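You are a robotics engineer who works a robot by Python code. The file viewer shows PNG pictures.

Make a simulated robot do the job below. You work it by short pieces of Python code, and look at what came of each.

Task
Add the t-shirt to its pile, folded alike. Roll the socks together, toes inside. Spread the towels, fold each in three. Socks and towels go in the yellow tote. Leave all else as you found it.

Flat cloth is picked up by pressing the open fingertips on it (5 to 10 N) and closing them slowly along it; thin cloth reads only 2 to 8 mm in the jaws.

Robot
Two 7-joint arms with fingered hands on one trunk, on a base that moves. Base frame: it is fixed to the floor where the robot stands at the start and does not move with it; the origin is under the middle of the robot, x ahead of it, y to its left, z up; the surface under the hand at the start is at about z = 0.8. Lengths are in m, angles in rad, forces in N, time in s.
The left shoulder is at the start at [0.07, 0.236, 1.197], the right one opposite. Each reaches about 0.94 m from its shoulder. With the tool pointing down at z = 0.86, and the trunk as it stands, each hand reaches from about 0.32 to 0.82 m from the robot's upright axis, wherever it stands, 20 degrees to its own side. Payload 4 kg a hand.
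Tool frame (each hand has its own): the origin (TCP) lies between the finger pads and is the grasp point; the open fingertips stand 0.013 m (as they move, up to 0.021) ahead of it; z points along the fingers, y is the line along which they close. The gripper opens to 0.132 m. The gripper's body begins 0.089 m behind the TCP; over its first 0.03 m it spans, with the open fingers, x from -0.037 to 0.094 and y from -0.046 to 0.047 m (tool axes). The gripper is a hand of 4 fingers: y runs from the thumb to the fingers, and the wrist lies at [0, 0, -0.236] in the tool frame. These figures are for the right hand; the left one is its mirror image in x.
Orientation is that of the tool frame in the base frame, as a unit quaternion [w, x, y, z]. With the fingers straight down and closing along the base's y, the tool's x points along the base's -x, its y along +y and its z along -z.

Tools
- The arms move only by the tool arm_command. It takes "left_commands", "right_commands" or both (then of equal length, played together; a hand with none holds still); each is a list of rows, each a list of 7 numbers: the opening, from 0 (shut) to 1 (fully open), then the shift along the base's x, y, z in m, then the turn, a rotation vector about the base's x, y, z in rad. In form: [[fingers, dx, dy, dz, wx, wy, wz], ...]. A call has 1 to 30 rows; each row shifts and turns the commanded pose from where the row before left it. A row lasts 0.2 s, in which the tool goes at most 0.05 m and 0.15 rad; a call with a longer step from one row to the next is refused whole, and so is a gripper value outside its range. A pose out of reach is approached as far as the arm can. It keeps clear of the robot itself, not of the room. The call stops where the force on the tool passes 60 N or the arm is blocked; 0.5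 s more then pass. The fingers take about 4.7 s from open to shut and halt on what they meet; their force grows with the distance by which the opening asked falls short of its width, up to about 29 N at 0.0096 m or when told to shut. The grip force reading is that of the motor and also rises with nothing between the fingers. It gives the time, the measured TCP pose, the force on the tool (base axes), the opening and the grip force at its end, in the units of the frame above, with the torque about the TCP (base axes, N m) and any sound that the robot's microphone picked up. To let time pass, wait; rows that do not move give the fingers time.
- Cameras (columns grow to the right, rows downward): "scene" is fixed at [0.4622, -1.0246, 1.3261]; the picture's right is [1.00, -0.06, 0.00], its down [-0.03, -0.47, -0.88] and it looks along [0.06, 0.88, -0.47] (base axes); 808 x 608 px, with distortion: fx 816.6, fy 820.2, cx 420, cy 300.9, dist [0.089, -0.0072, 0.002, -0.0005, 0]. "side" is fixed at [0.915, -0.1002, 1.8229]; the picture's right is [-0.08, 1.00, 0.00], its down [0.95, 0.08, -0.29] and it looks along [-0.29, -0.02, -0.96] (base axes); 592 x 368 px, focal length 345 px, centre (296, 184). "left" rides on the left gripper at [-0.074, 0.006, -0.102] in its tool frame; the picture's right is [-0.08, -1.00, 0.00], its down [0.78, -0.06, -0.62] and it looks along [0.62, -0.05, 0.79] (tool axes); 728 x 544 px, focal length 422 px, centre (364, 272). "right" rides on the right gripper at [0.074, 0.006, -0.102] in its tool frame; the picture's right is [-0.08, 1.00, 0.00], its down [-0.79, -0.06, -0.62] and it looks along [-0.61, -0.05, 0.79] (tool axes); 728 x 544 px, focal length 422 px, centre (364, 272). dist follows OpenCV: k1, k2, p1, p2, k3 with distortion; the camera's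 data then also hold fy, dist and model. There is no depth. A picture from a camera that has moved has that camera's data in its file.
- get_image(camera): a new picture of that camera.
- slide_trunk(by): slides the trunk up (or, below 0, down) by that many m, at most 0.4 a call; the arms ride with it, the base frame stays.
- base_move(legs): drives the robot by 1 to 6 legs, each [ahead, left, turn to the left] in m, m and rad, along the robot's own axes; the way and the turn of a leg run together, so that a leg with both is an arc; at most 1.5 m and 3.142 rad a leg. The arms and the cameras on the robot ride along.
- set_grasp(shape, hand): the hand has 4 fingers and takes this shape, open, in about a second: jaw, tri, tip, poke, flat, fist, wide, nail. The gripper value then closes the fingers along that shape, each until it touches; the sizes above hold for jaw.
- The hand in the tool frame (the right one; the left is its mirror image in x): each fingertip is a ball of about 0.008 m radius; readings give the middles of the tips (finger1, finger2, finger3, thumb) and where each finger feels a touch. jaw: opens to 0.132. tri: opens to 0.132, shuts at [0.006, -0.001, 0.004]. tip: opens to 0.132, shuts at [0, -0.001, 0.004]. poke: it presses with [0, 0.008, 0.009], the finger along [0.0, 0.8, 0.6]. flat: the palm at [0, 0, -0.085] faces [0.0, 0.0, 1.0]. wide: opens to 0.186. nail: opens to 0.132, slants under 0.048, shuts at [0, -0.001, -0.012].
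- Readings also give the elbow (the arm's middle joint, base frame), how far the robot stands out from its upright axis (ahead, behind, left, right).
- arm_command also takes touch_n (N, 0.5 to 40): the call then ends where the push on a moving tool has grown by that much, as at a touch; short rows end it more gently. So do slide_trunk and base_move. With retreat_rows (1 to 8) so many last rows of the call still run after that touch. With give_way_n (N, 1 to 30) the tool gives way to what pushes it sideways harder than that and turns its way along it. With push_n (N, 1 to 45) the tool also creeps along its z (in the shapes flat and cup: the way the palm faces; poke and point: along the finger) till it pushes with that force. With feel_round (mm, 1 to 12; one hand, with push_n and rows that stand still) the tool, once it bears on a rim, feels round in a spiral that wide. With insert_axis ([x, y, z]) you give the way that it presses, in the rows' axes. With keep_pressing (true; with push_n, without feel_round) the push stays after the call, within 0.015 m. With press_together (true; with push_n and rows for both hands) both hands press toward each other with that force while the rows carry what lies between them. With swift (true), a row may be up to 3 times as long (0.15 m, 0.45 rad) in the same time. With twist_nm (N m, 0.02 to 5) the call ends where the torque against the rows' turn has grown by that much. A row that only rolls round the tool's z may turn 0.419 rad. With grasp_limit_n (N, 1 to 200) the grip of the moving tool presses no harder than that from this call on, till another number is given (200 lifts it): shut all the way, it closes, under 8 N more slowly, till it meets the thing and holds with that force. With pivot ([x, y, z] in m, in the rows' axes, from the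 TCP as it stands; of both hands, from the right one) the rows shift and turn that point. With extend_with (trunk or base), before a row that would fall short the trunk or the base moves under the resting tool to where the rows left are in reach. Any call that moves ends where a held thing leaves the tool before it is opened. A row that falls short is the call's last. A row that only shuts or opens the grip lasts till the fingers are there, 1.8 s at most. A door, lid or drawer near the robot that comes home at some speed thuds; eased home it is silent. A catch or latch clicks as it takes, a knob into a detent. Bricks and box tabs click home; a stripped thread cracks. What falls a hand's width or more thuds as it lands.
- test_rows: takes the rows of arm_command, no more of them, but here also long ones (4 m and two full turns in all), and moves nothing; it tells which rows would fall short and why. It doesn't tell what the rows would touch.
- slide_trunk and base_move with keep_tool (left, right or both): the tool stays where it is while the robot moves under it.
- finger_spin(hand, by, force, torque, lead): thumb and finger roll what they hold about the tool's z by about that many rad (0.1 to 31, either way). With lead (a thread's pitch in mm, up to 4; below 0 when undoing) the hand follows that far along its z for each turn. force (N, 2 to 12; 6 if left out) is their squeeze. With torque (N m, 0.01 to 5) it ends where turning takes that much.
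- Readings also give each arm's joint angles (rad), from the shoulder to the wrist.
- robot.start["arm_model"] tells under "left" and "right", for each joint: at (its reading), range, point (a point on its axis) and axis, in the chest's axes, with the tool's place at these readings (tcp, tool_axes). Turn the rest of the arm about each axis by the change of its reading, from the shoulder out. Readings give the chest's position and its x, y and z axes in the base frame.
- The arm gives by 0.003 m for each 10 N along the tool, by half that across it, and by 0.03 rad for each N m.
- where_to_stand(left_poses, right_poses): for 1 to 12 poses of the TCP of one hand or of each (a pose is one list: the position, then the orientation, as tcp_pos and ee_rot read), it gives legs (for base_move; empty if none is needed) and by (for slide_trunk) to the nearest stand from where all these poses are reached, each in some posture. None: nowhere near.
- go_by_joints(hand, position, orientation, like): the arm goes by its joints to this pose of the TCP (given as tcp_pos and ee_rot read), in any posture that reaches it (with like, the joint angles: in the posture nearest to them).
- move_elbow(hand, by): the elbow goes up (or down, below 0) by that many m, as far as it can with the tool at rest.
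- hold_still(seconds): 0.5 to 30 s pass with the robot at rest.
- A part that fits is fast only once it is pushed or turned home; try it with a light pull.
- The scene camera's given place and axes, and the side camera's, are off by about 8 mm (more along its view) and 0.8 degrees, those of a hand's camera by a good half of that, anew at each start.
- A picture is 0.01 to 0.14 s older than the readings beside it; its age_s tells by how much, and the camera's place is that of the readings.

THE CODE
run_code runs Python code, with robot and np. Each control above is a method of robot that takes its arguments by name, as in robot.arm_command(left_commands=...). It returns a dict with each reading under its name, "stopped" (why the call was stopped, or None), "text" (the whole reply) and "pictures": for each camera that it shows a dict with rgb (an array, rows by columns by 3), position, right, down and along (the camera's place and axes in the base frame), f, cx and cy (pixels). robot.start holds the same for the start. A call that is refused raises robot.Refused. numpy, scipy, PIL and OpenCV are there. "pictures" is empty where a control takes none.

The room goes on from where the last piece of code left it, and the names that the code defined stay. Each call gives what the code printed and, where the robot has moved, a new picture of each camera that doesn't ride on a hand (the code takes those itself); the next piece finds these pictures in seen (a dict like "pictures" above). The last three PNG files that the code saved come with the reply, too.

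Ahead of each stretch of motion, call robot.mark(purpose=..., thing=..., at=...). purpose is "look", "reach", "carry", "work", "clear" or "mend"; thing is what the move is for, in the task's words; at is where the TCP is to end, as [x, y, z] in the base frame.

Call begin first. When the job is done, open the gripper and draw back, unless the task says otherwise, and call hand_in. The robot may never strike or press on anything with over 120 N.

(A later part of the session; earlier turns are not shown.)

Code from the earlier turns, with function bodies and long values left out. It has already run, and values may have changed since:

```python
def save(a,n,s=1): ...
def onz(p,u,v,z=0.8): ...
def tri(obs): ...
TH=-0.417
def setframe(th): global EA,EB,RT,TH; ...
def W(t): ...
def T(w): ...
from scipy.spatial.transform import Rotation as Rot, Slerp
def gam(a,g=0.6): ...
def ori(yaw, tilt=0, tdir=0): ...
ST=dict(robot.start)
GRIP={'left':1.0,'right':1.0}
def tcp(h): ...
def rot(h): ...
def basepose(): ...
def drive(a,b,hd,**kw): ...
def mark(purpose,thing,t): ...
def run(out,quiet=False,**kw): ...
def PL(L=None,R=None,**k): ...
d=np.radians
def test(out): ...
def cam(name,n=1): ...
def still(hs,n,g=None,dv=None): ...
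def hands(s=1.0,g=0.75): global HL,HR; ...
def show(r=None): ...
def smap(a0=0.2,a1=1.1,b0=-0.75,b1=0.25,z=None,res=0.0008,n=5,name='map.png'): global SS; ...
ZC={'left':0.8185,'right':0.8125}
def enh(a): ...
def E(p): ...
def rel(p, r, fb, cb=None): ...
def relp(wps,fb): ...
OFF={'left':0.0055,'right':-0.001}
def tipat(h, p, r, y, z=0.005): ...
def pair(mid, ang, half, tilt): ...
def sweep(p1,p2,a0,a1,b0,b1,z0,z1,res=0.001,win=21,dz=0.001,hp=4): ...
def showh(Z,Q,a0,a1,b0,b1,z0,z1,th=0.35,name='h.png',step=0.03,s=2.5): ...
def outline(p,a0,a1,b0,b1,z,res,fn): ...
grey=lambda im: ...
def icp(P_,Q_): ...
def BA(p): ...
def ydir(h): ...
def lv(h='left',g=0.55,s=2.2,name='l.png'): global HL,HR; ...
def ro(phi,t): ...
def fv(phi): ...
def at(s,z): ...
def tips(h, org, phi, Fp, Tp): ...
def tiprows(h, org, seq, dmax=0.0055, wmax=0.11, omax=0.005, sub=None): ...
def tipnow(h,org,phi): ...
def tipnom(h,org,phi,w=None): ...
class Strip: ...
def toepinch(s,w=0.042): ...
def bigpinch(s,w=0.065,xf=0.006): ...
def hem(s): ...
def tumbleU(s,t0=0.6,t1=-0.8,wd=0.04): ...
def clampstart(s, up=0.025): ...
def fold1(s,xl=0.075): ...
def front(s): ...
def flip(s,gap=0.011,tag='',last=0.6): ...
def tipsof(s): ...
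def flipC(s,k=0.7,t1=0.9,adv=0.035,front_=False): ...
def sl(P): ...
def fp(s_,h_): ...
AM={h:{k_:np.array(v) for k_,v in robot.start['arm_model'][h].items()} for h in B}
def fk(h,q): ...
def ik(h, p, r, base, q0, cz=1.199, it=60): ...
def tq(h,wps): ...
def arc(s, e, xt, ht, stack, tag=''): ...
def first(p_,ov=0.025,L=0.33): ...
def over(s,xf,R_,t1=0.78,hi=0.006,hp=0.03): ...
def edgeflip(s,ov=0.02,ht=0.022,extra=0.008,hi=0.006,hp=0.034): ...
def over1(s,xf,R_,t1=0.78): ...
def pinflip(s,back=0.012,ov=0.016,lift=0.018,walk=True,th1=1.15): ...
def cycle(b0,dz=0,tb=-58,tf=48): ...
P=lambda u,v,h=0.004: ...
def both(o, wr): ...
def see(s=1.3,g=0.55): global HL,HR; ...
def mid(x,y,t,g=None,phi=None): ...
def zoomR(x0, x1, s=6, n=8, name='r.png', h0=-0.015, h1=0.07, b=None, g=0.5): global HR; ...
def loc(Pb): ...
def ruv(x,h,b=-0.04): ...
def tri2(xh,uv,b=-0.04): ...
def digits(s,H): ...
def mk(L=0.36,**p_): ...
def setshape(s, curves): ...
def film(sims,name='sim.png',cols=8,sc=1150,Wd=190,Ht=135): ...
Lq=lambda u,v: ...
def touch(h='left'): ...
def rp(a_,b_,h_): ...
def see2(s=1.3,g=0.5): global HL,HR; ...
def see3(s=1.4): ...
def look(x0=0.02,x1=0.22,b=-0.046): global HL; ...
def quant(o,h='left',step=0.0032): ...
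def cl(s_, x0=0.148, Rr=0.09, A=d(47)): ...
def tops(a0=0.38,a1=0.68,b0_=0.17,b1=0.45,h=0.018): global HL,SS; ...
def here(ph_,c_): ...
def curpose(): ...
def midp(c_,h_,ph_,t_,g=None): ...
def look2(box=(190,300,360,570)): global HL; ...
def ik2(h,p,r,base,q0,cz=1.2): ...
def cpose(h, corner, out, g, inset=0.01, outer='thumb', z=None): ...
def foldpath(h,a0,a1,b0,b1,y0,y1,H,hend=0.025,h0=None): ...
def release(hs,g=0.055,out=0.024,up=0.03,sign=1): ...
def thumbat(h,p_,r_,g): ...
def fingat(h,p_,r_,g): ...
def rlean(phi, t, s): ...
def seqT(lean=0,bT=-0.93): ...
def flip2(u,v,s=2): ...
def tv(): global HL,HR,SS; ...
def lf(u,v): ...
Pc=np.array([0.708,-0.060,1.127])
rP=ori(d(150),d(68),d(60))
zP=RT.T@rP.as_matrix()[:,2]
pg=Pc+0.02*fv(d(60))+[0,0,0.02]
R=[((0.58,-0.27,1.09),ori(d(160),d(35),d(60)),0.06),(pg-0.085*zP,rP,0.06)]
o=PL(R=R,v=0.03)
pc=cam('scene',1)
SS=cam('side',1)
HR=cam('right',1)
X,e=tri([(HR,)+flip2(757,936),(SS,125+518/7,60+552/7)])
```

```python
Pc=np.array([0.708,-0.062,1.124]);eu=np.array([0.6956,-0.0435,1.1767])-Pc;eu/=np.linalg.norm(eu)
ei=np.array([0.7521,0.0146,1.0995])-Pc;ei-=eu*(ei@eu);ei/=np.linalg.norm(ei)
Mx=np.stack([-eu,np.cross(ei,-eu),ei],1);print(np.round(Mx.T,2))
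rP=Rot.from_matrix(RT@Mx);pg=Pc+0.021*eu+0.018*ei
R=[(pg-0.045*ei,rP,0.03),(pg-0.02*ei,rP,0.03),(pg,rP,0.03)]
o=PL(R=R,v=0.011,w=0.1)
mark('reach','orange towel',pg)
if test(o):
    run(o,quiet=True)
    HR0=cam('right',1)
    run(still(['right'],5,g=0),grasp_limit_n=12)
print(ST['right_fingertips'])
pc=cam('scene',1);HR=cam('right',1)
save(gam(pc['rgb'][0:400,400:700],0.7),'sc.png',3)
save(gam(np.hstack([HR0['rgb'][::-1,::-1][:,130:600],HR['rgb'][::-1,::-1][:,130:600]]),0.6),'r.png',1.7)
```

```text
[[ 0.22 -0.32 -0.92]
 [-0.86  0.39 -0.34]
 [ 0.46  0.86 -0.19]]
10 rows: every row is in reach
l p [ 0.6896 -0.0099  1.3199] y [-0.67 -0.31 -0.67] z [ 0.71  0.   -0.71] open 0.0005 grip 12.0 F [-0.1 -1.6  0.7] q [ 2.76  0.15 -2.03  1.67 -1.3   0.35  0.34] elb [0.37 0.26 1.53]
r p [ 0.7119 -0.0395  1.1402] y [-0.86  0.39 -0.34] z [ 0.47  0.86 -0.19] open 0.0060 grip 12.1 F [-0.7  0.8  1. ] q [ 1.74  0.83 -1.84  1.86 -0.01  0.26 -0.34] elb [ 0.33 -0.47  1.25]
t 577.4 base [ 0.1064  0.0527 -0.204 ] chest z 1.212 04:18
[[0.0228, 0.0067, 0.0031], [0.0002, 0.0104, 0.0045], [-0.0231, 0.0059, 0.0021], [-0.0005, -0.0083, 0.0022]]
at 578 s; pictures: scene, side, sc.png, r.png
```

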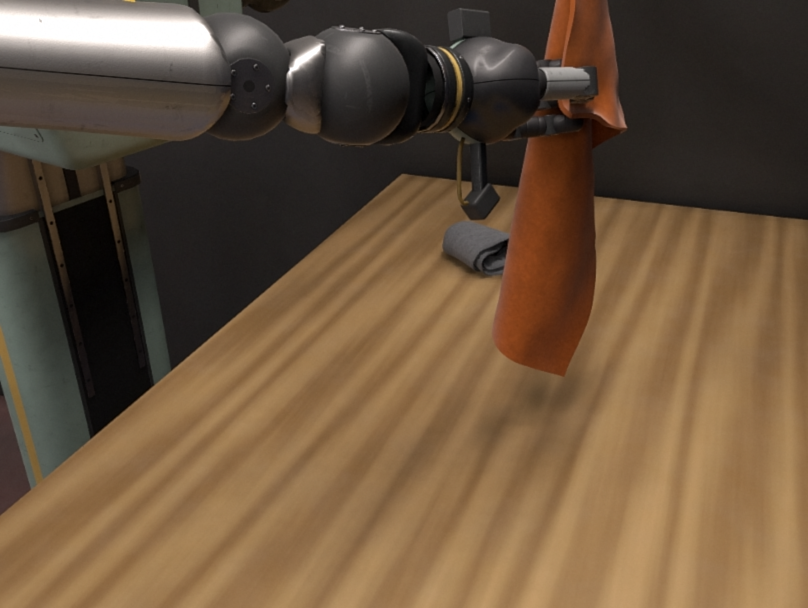

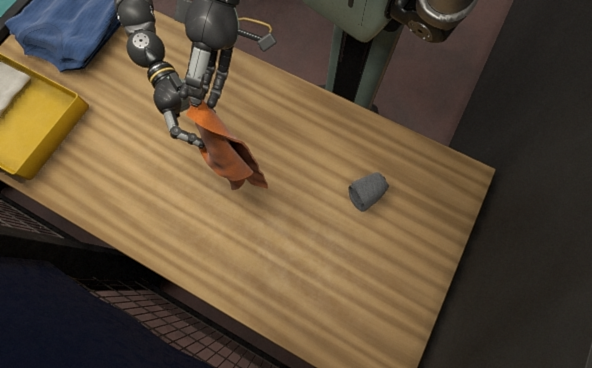

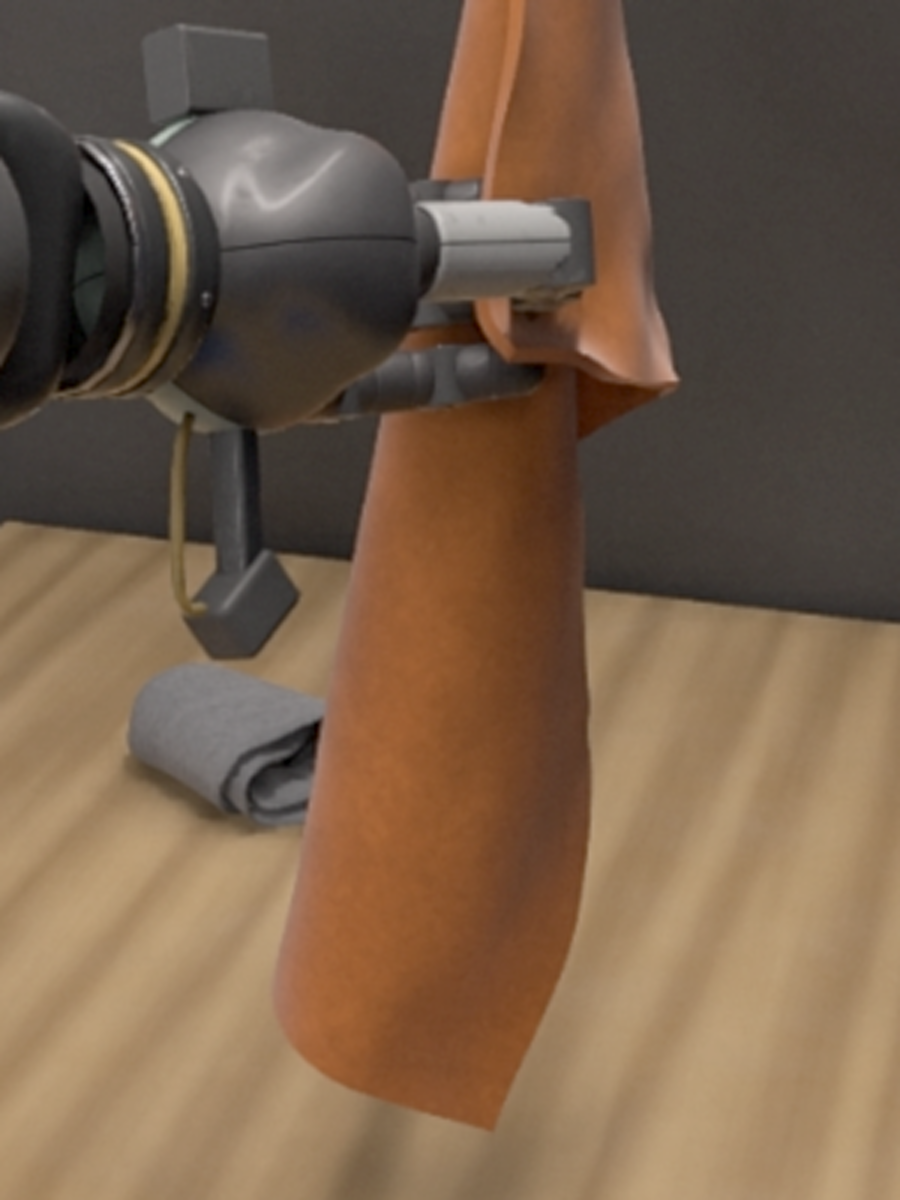

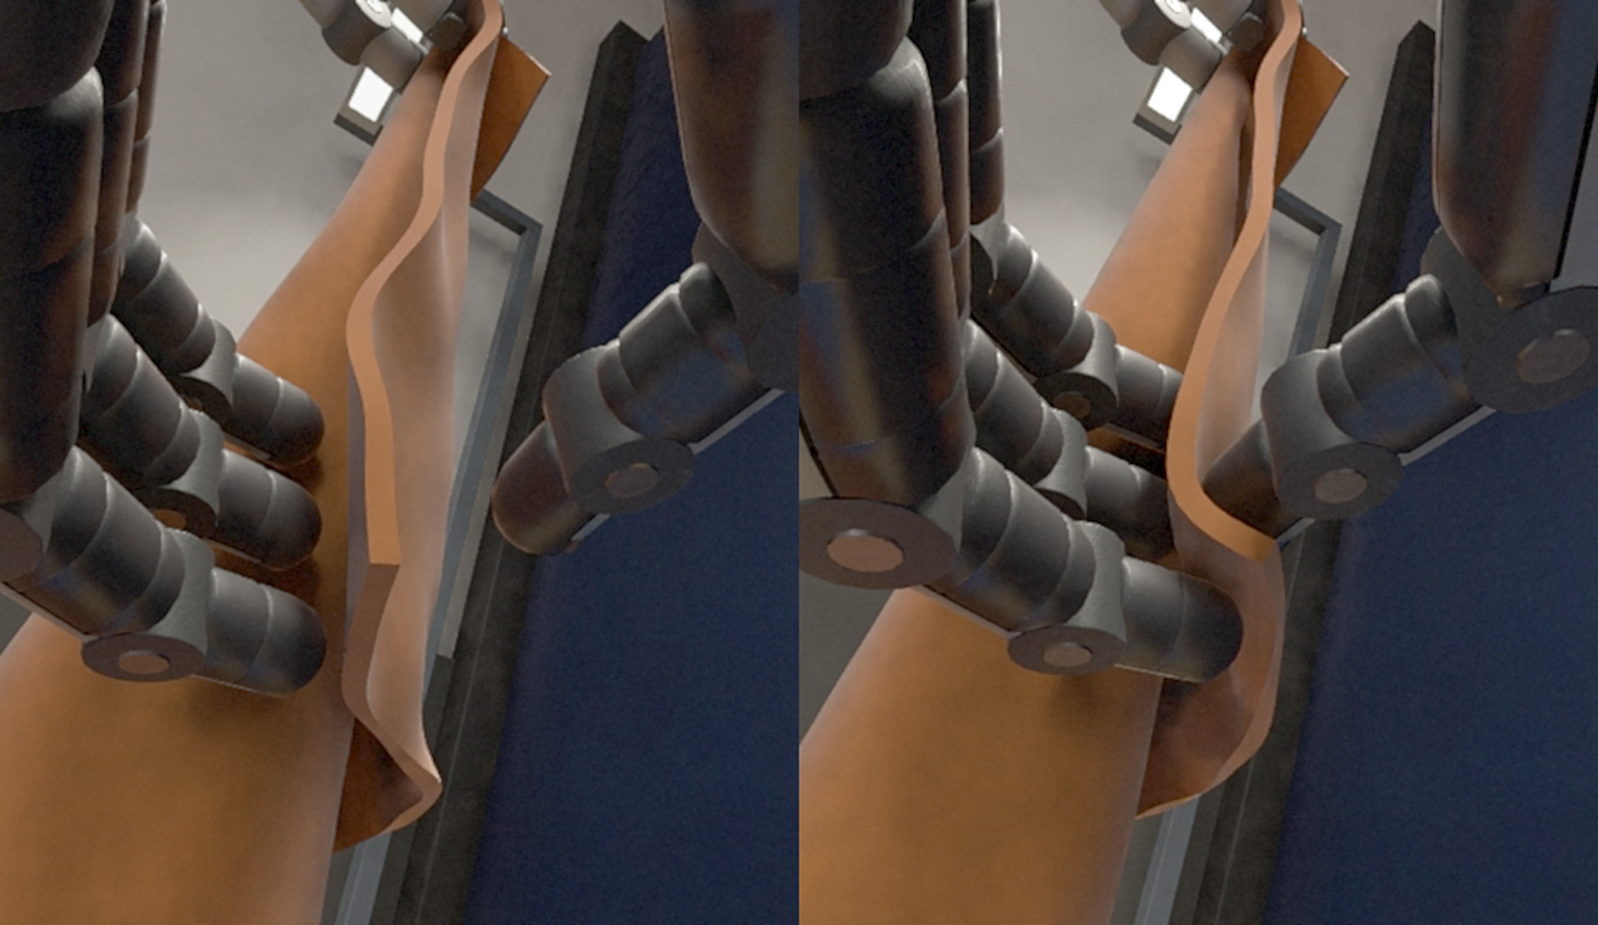

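```python
import inspect
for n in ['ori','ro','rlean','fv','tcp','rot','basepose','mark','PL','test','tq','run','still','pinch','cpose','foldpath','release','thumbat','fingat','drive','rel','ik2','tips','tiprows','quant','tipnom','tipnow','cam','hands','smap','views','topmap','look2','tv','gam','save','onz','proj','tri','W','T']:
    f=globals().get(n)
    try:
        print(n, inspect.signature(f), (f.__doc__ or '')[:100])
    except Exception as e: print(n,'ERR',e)
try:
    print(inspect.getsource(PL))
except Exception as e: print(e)
print(tcp('left'),tcp('right'),basepose())
print(ST.keys() if hasattr(ST,'keys') else type(ST))
```

```text
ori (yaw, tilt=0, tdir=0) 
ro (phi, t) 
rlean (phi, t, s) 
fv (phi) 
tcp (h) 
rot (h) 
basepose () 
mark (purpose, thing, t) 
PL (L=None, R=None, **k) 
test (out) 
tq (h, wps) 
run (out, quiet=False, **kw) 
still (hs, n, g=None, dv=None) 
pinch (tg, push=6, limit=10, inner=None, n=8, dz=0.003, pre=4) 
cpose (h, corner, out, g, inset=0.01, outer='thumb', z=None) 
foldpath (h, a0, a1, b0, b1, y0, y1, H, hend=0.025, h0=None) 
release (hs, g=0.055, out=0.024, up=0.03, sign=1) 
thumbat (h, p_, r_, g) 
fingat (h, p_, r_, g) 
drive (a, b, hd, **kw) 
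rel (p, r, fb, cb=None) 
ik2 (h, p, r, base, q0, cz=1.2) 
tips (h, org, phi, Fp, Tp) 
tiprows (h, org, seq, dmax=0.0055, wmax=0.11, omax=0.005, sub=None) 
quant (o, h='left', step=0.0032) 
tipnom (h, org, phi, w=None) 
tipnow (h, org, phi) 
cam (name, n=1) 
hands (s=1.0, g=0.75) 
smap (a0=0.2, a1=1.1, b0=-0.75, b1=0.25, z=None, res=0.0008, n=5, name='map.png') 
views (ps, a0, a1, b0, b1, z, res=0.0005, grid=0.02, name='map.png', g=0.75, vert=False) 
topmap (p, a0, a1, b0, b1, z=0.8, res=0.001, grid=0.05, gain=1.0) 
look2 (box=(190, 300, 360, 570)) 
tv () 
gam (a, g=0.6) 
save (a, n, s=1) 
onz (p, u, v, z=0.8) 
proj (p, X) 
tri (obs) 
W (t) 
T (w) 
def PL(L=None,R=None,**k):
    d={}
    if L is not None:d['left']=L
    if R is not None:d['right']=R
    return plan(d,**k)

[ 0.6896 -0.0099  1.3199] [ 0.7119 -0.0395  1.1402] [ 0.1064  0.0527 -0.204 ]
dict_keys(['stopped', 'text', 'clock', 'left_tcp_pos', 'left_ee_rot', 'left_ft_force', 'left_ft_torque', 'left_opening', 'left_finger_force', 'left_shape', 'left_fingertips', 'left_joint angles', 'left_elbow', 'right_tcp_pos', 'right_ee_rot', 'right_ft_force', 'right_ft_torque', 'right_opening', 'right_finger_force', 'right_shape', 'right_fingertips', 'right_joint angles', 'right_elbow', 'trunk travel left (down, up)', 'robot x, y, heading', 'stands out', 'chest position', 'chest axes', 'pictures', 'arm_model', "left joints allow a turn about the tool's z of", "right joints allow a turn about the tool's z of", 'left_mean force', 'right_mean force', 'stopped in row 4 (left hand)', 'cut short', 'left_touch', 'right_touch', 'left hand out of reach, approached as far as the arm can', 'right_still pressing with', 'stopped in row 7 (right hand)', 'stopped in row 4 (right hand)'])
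at 578 s; pictures: none, as the robot has not moved
```

```python
ps=cam('scene',3); pd=cam('side',3)
save(gam(ps['rgb'],0.8),'s.png',1.5); save(gam(pd['rgb'],0.8),'d.png',2)
hands()
```

```text
at 580 s; pictures: s.png, d.png, hands.png
```

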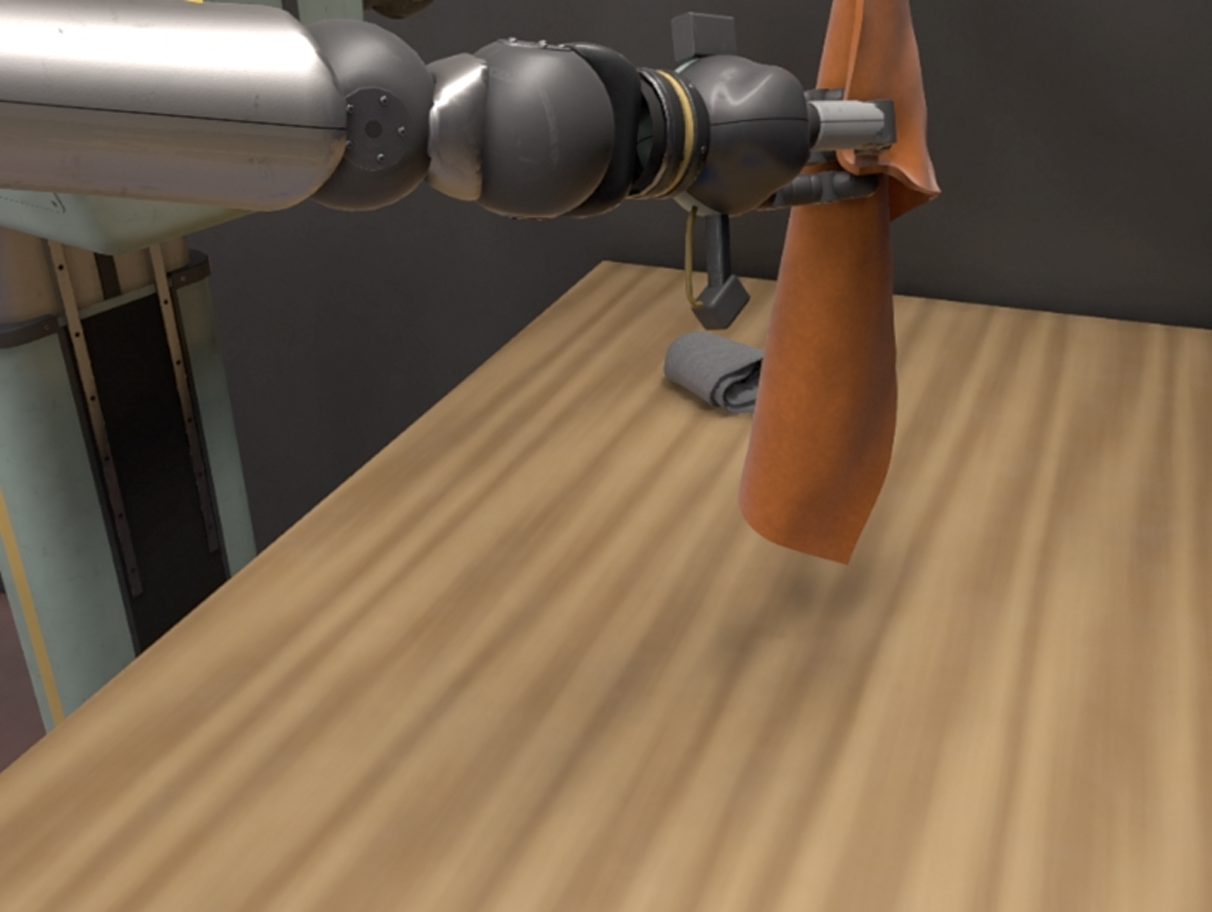

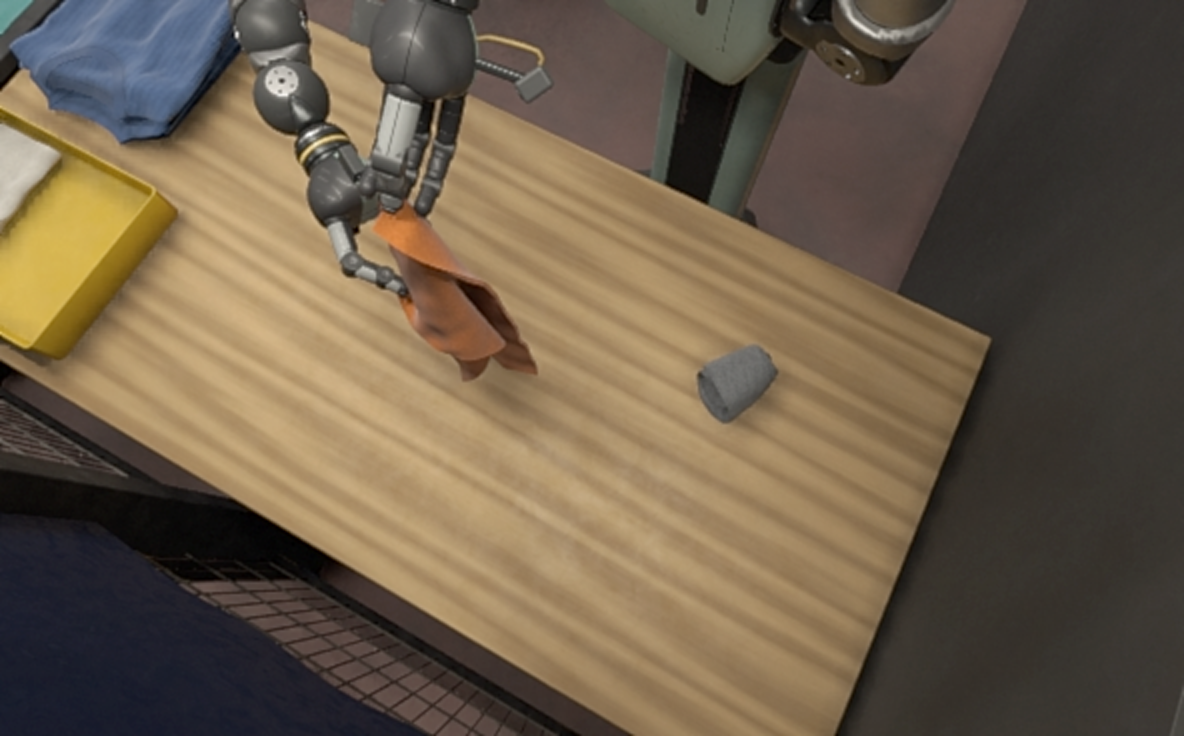

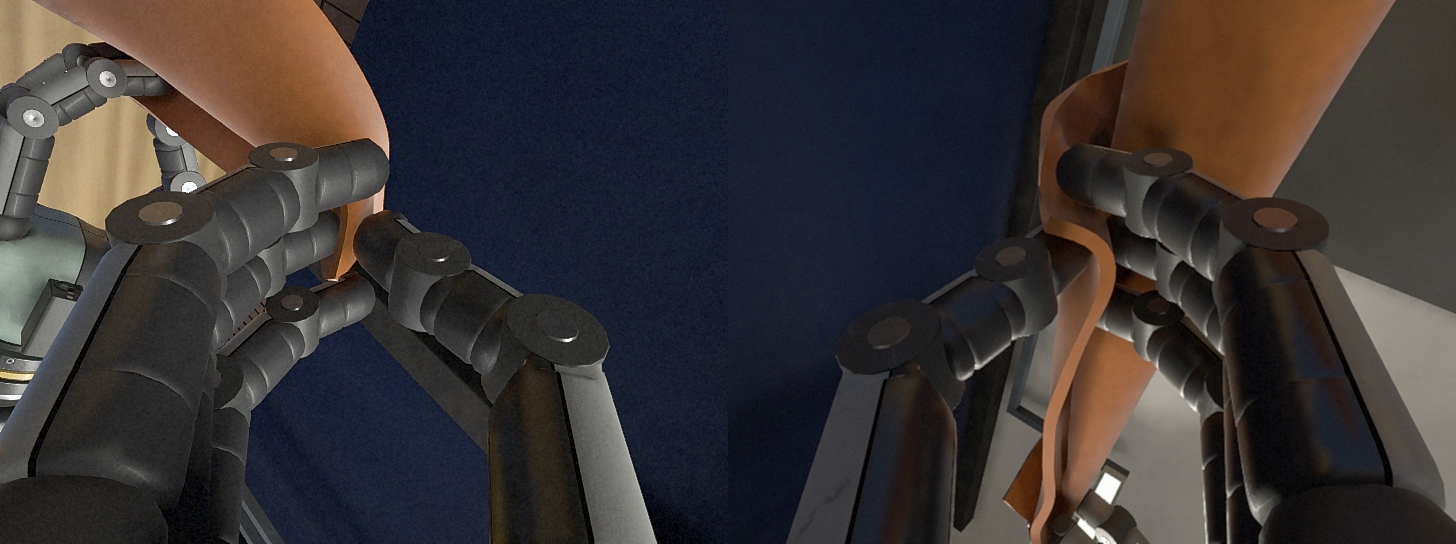

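```python
for h in ('left','right'):
    print(h,ST[h+'_joint angles'],T(ST[h+'_elbow']),ST[h+'_opening'],ST[h+'_fingertips'],ST[h+'_ft_force'])
    print(np.round(RT.T@rot(h).as_matrix(),2))
    print(AM[h]['range'].T)
print(GRIP,OFF,ZC,TH)
print(ST['chest position'],ST['trunk travel left (down, up)'])
```

```text
left [2.758, 0.15, -2.028, 1.669, -1.297, 0.351, 0.344] [0.3691 0.263  1.5291] 0.0005 [[-0.0228, 0.0018, 0.0032], [-0.001, 0.0133, 0.0057], [0.023, 0.0021, 0.0034], [0.0002, -0.0078, 0.0009]] [-0.7, -1.4, 0.7]
[[ 0.22 -0.67  0.71]
 [-0.95 -0.31  0.  ]
 [ 0.22 -0.67 -0.71]]
[[-1.1519 -0.4014 -2.5656  0.0349 -1.4661 -2.0071 -3.002 ]
 [ 2.9671  2.5656  2.5656  2.5133  1.4661  2.0071  3.002 ]]
right [1.74, 0.826, -1.841, 1.857, -0.01, 0.265, -0.335] [ 0.3293 -0.4742  1.2479] 0.006 [[0.0228, 0.0067, 0.0031], [0.0002, 0.0104, 0.0045], [-0.0231, 0.0059, 0.0021], [-0.0005, -0.0083, 0.0022]] [-0.3, 1.0, 1.0]
[[ 0.22 -0.86  0.47]
 [-0.32  0.39  0.86]
 [-0.92 -0.34 -0.19]]
[[-1.1519 -0.4014 -2.5656  0.0349 -1.4661 -2.0071 -3.002 ]
 [ 2.9671  2.5656  2.5656  2.5133  1.4661  2.0071  3.002 ]]
{'left': 0.0, 'right': 2.7755575615628914e-17} {'left': 0.0055, 'right': -0.001} {'left': 0.8185, 'right': 0.8125} -0.417
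[0.1222, 0.0021, 1.212] [-0.692, 0.248]
at 580 s; pictures: none, as the robot has not moved
```

```python
FB=(0.084,-0.046,0.0)
def ride(p,r,fb):
    cb=basepose();Rz=Rot.from_rotvec([0,0,fb[2]-cb[2]])
    return Rz.apply(np.array(p)-[cb[0],cb[1],0])+[fb[0],fb[1],0],Rz*r
for h in ('left','right'):
    p_,r_=ride(tcp(h),rot(h),FB);print(h,p_,np.round(RT.T@r_.as_matrix(),2).T)
seqL=[((0.74,0.02,1.29),ori(d(235),d(45),0)),((0.78,0.04,1.25),ori(d(270),d(40),0)),((0.70,0.04,1.10),ori(d(270),d(35),0)),((0.55,0.04,0.95),ori(d(270),d(25),0)),((0.41,0.04,0.825),ori(d(270),d(10),0))]
seqR=[((0.75,-0.11,1.18),Rot.from_rotvec(W([1,0,0])*d(40))*ori(d(175),d(35),0)),((0.78,-0.145,1.25),ori(d(180),d(35),0)),((0.70,-0.145,1.10),ori(d(180),d(35),0)),((0.55,-0.145,0.95),ori(d(180),d(35),0)),((0.41,-0.145,0.825),ori(d(180),d(25),0))]
for h,seq in (('left',seqL),('right',seqR)):
    q=ST[h+'_joint angles']
    for p_,r_ in seq:
        q,e,el,mg=ik2(h,p_,r_,FB,q,1.212);print(h,p_,np.round(q,2),'err %.4f'%e,np.round(el,2),'%.2f'%mg)
```

```text
left [0.6678 0.0108 1.3199] [[ 0.41 -0.88  0.22]
 [-0.59 -0.44 -0.67]
 [ 0.69  0.15 -0.71]]
right [ 0.6956 -0.0136  1.1402] [[ 0.28 -0.27 -0.92]
 [-0.92  0.21 -0.34]
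 [ 0.28  0.94 -0.19]]
left (0.74, 0.02, 1.29) [ 2.54  0.26 -2.02  1.56 -1.17  0.19  0.69] err 0.0000 [0.35 0.25 1.49] 0.29
left (0.78, 0.04, 1.25) [ 2.42  0.25 -2.04  1.41 -1.17  0.21  1.17] err 0.0000 [0.39 0.25 1.46] 0.30
left (0.7, 0.04, 1.1) [ 2.3   0.37 -2.04  1.88 -1.13 -0.01  1.47] err 0.0000 [0.41 0.29 1.43] 0.34
left (0.55, 0.04, 0.95) [ 2.14  0.34 -2.08  2.29 -1.13 -0.2   1.87] err 0.0001 [0.44 0.28 1.38] 0.22
left (0.41, 0.04, 0.825) [ 1.8   0.24 -2.13  2.4  -1.14 -0.35  2.07] err 0.0001 [0.49 0.25 1.28] 0.11
right (0.75, -0.11, 1.18) [ 2.11  0.74 -1.81  1.79 -0.76  0.08 -0.04] err 0.0000 [ 0.39 -0.49  1.35] 0.70
right (0.78, -0.145, 1.25) [ 2.43  0.23 -2.09  1.32 -1.17  0.35 -0.47] err 0.0001 [ 0.39 -0.33  1.46] 0.29
right (0.7, -0.145, 1.1) [ 2.31  0.41 -2.05  1.89 -1.13 -0.02 -0.12] err 0.0000 [ 0.4  -0.39  1.42] 0.34
right (0.55, -0.145, 0.95) [ 2.16  0.28 -2.15  2.41 -1.17 -0.44  0.48] err 0.0001 [ 0.44 -0.35  1.39] 0.11
right (0.41, -0.145, 0.825) [ 1.74  0.   -2.21  2.49 -1.4  -0.66  0.95] err 0.0062 [ 0.5  -0.26  1.25] 0.02
at 580 s; pictures: none, as the robot has not moved
```

```python
mark('work','orange towel',(0.77,0.04,1.26))
drive(*FB)
pl,pr=tcp('left'),tcp('right');rl0,rr0=rot('left'),rot('right')
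rl1=ori(d(268),d(40),0);rr1=ori(d(180),d(35),0)
m0=(pl+pr)/2;m1=np.array([0.77,-0.052,1.262]);v0=pl-pr;D0=np.linalg.norm(v0);v1=np.array([0,1.,0])
ang=np.arccos(v0@v1/D0);L_=[];R_=[]
for k in (0.25,0.5,0.75,1.0):
    u=(np.sin((1-k)*ang)*v0/D0+np.sin(k*ang)*v1)/np.sin(ang);D=D0+(0.183-D0)*k-0.006*np.sin(np.pi*k);m=m0+(m1-m0)*k
    L_.append((m+u*D/2,Slerp([0,1],Rot.concatenate([rl0,rl1]))(k)));R_.append((m-u*D/2,Slerp([0,1],Rot.concatenate([rr0,rr1]))(k)))
o=PL(L=L_,R=R_,v=0.022,w=0.10)
if test(o):
    run(o)
    ps=cam('scene',3); pd=cam('side',3)
    save(gam(ps['rgb'],0.8),'s.png',1.5); save(gam(pd['rgb'],0.8),'d.png',2)
    hands()
```

```text
l p [0.668  0.0107 1.3196] y [-0.6  -0.44 -0.67] z [ 0.69  0.14 -0.71] open 0.0003 grip 11.3 F [ 0.5 -1.4  0.2] q [ 2.76  0.15 -2.03  1.67 -1.3   0.35  0.34] elb [0.3  0.21 1.53]
r p [ 0.6956 -0.0135  1.1399] y [-0.92  0.21 -0.34] z [ 0.29  0.94 -0.19] open 0.0000 grip 11.6 F [-0.8  1.3  1. ] q [ 1.74  0.83 -1.84  1.86 -0.01  0.26 -0.34] elb [ 0.41 -0.52  1.25]
t 581.5 base [ 0.0836 -0.0409 -0.003 ] chest z 1.212 04:21
14 rows: every row is in reach
l p [0.7696 0.0393 1.2625] y [-0.03 -1.   -0.02] z [ 0.65 -0.01 -0.76] open 0.0000 grip 11.8 F [-0.2 -6.9  1.5] q [ 2.45  0.29 -1.99  1.47 -1.22  0.21  1.15] elb [0.38 0.26 1.47]
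r p [ 0.7702 -0.1409  1.2621] y [-0.82 -0.   -0.57] z [ 0.57  0.   -0.82] open 0.0000 grip 12.1 F [ 0.3  5.  -1.4] q [ 2.5   0.23 -2.11  1.37 -1.17  0.39 -0.43] elb [ 0.37 -0.33  1.48]
t 585.2 base [ 0.0837 -0.0408 -0.003 ] chest z 1.2119 04:21
at 589 s; pictures: scene, side, s.png, d.png, hands.png
```

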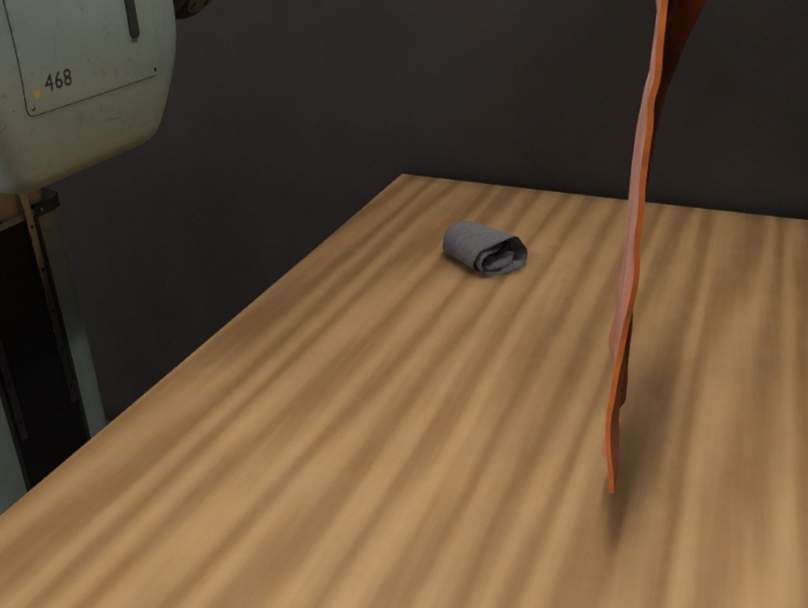

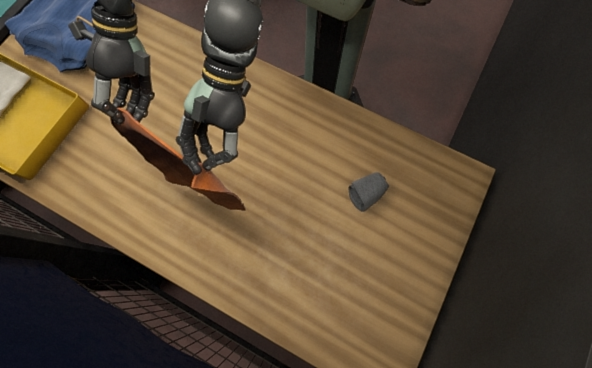

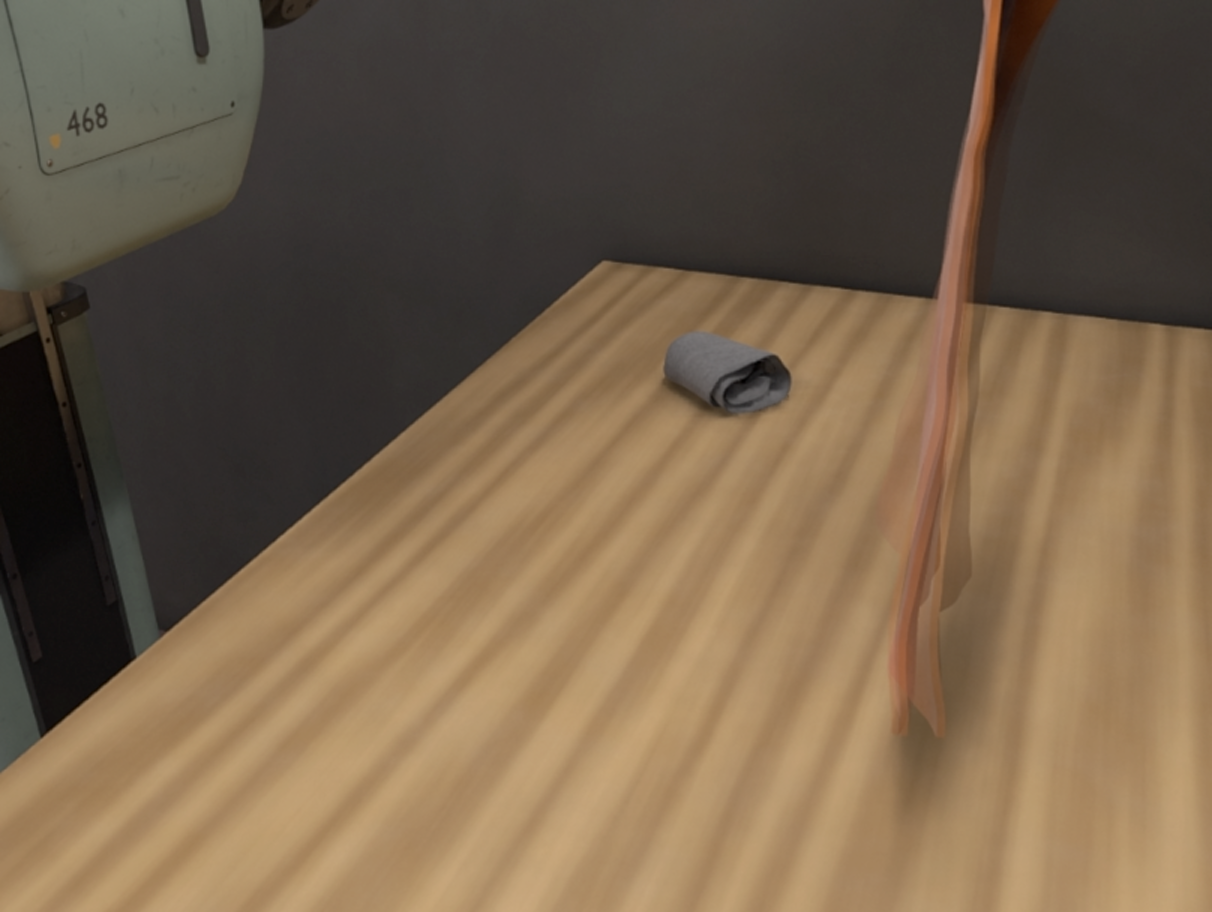

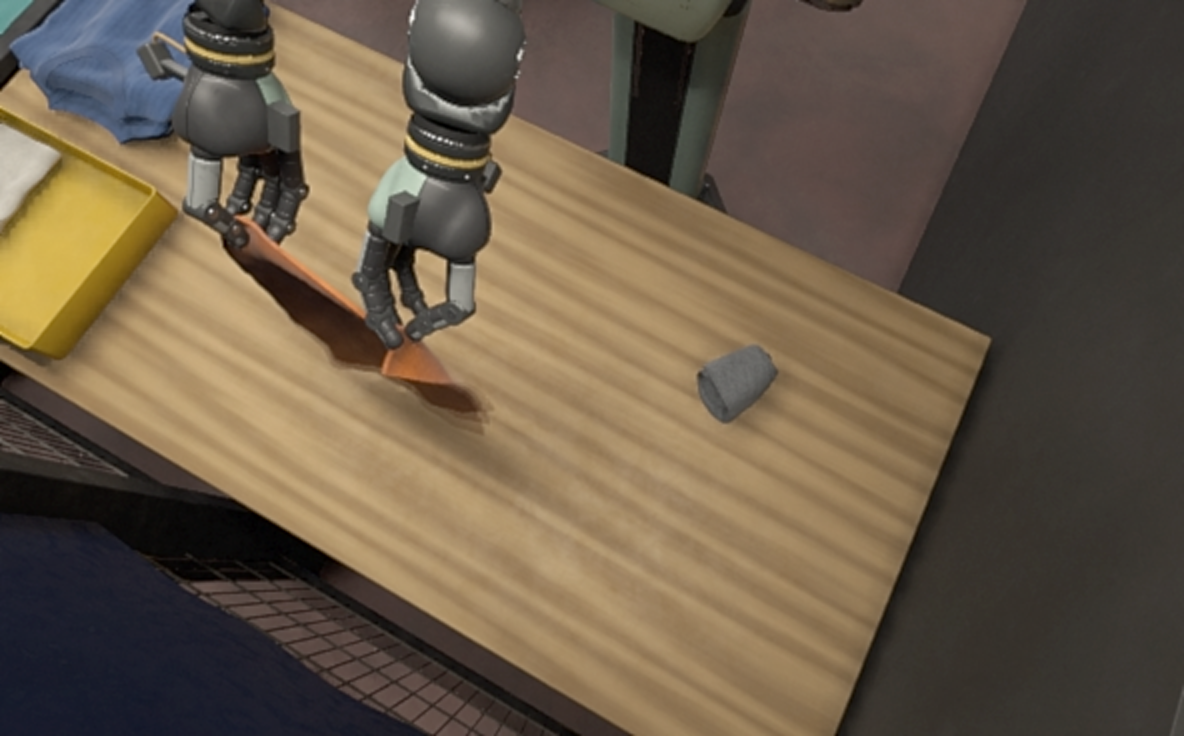

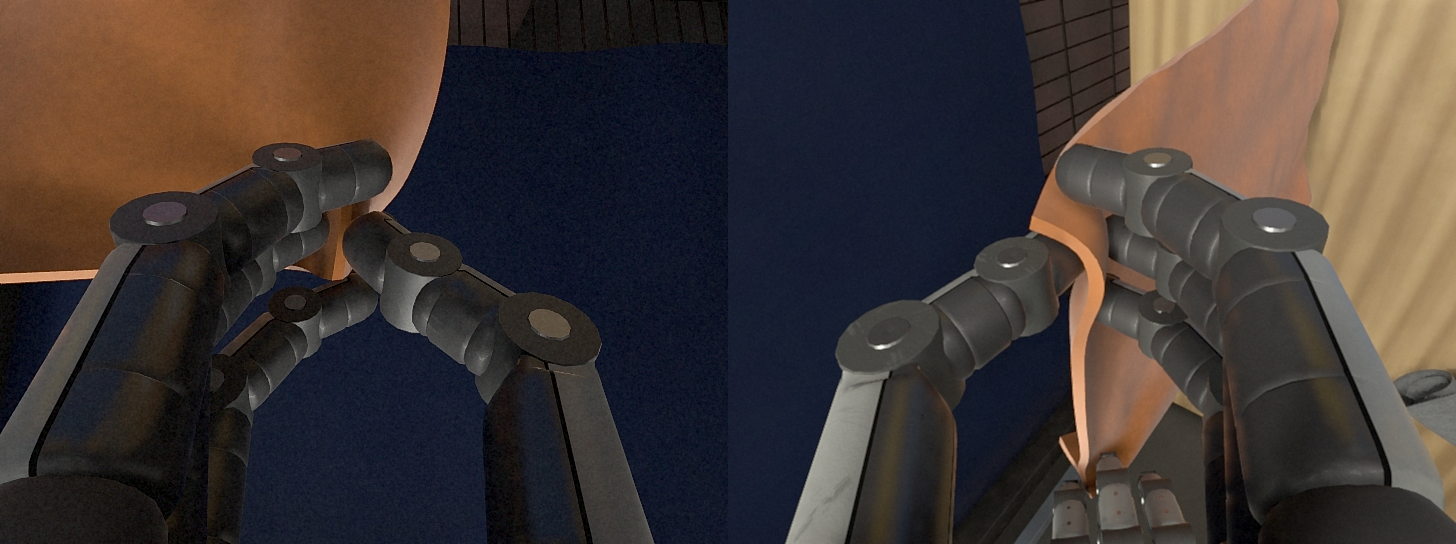

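```python
ps=cam('scene',2); pd=cam('side',3)
save(gam(ps['rgb'][250:600,480:760],0.8),'s.png',2.5); save(gam(pd['rgb'][80:240,80:280],0.6),'d.png',5)
def onb(p,u,v,b):
    A=onz(p,u,v,0.8);B=onz(p,u,v,1.0);k=(b-A[1])/(B[1]-A[1]);return A+(B-A)*k
print(onz(ps,611,492,0.8))
```

```text
[ 0.6739 -0.4313  0.8   ]
at 589 s; pictures: s.png, d.png
```

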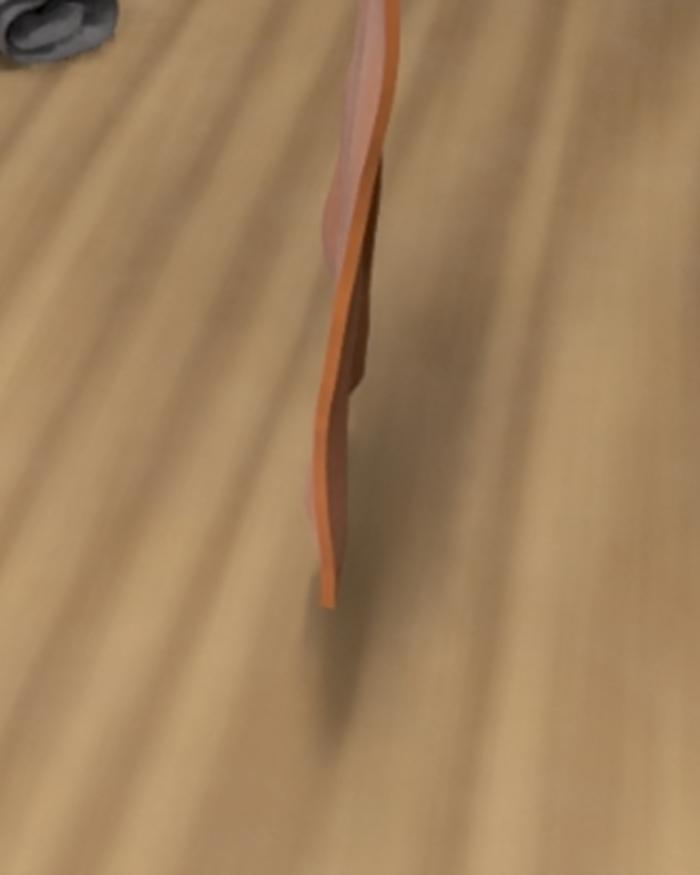

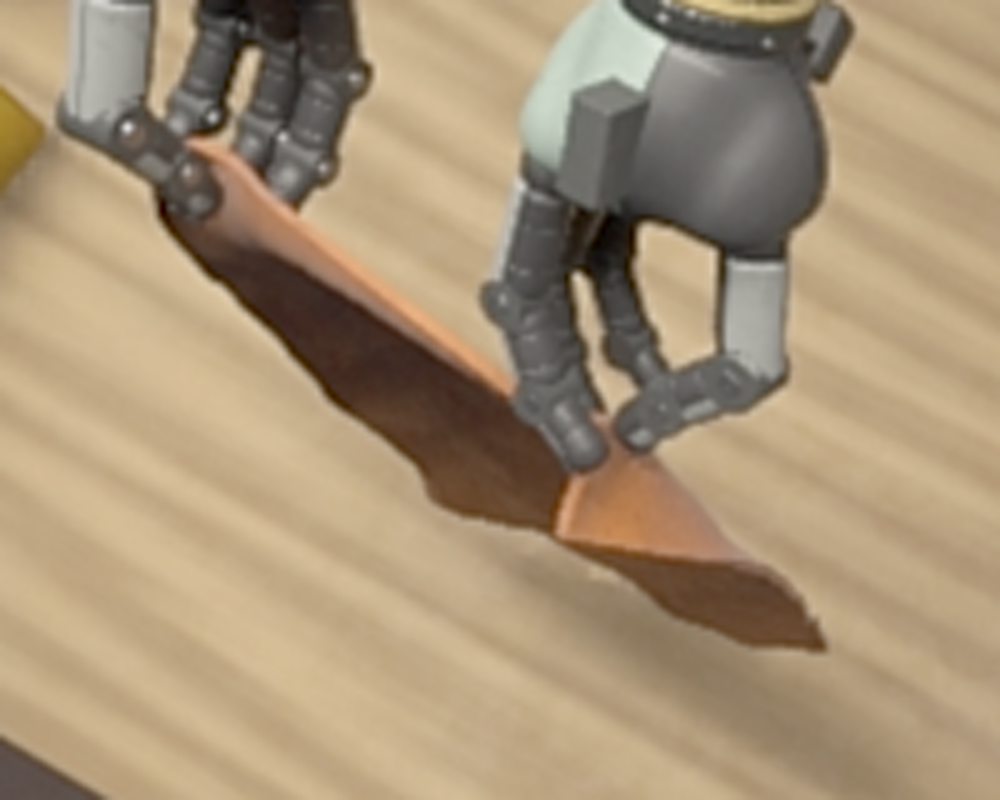

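```python
print(T(onz(ps,611,492,0.83)),T(onz(ps,623,406,0.83)))
bl,br=0.036,-0.139
prof=[(0.815,1.258,40,35),(0.822,1.243,40,35),(0.795,1.212,39,35),(0.71,1.125,36,33),(0.60,1.015,30,28),(0.49,0.905,20,20),(0.425,0.845,12,14),(0.398,0.822,8,10)]
L_=[((a,bl,z+0.006*i/7),ori(d(268),d(tl),0)) for i,(a,z,tl,tr) in enumerate(prof)]
R_=[((a,br,z),ori(d(180),d(tr),0)) for a,z,tl,tr in prof]
o1=PL(L=L_[:2],R=R_[:2],v=0.012)
st={'left':L_[1],'right':R_[1]}
o2=PL(L=L_[2:],R=R_[2:],v=0.02,start=st)
o={h:o1[h]+o2[h] for h in o1}
mark('work','orange towel',(0.398,-0.05,0.822))
if test(o):
    run(o1,quiet=True);run(o2)
    ps=cam('scene',3);save(gam(ps['rgb'][200:608,150:808],0.8),'s.png',1.8)
    smap(0.3,0.9,-0.3,0.2,res=0.0007);hands()
```

```text
[ 0.7934 -0.1571  0.83  ] [ 0.785  -0.0228  0.83  ]
38 rows: every row is in reach
l p [0.3978 0.0367 0.8276] y [-0.03 -1.   -0.01] z [ 0.14  0.01 -0.99] open 0.0000 grip 12.0 F [ 0.6 -3.8  1. ] q [ 1.85  0.18 -2.14  2.44 -1.1  -0.3   2.12] elb [0.49 0.23 1.29]
r p [ 0.3995 -0.1403  0.8223] y [-0.98 -0.01 -0.18] z [ 0.18 -0.01 -0.98] open 0.0000 grip 11.7 F [ 0.3  3.  -0.8] q [ 1.9   0.14 -2.24  2.47 -1.03 -0.38  0.59] elb [ 0.49 -0.31  1.31]
t 598.0 base [ 0.0837 -0.0408 -0.003 ] chest z 1.2112 04:23
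at 598 s; pictures: scene, side, s.png, map.png, hands.png
```

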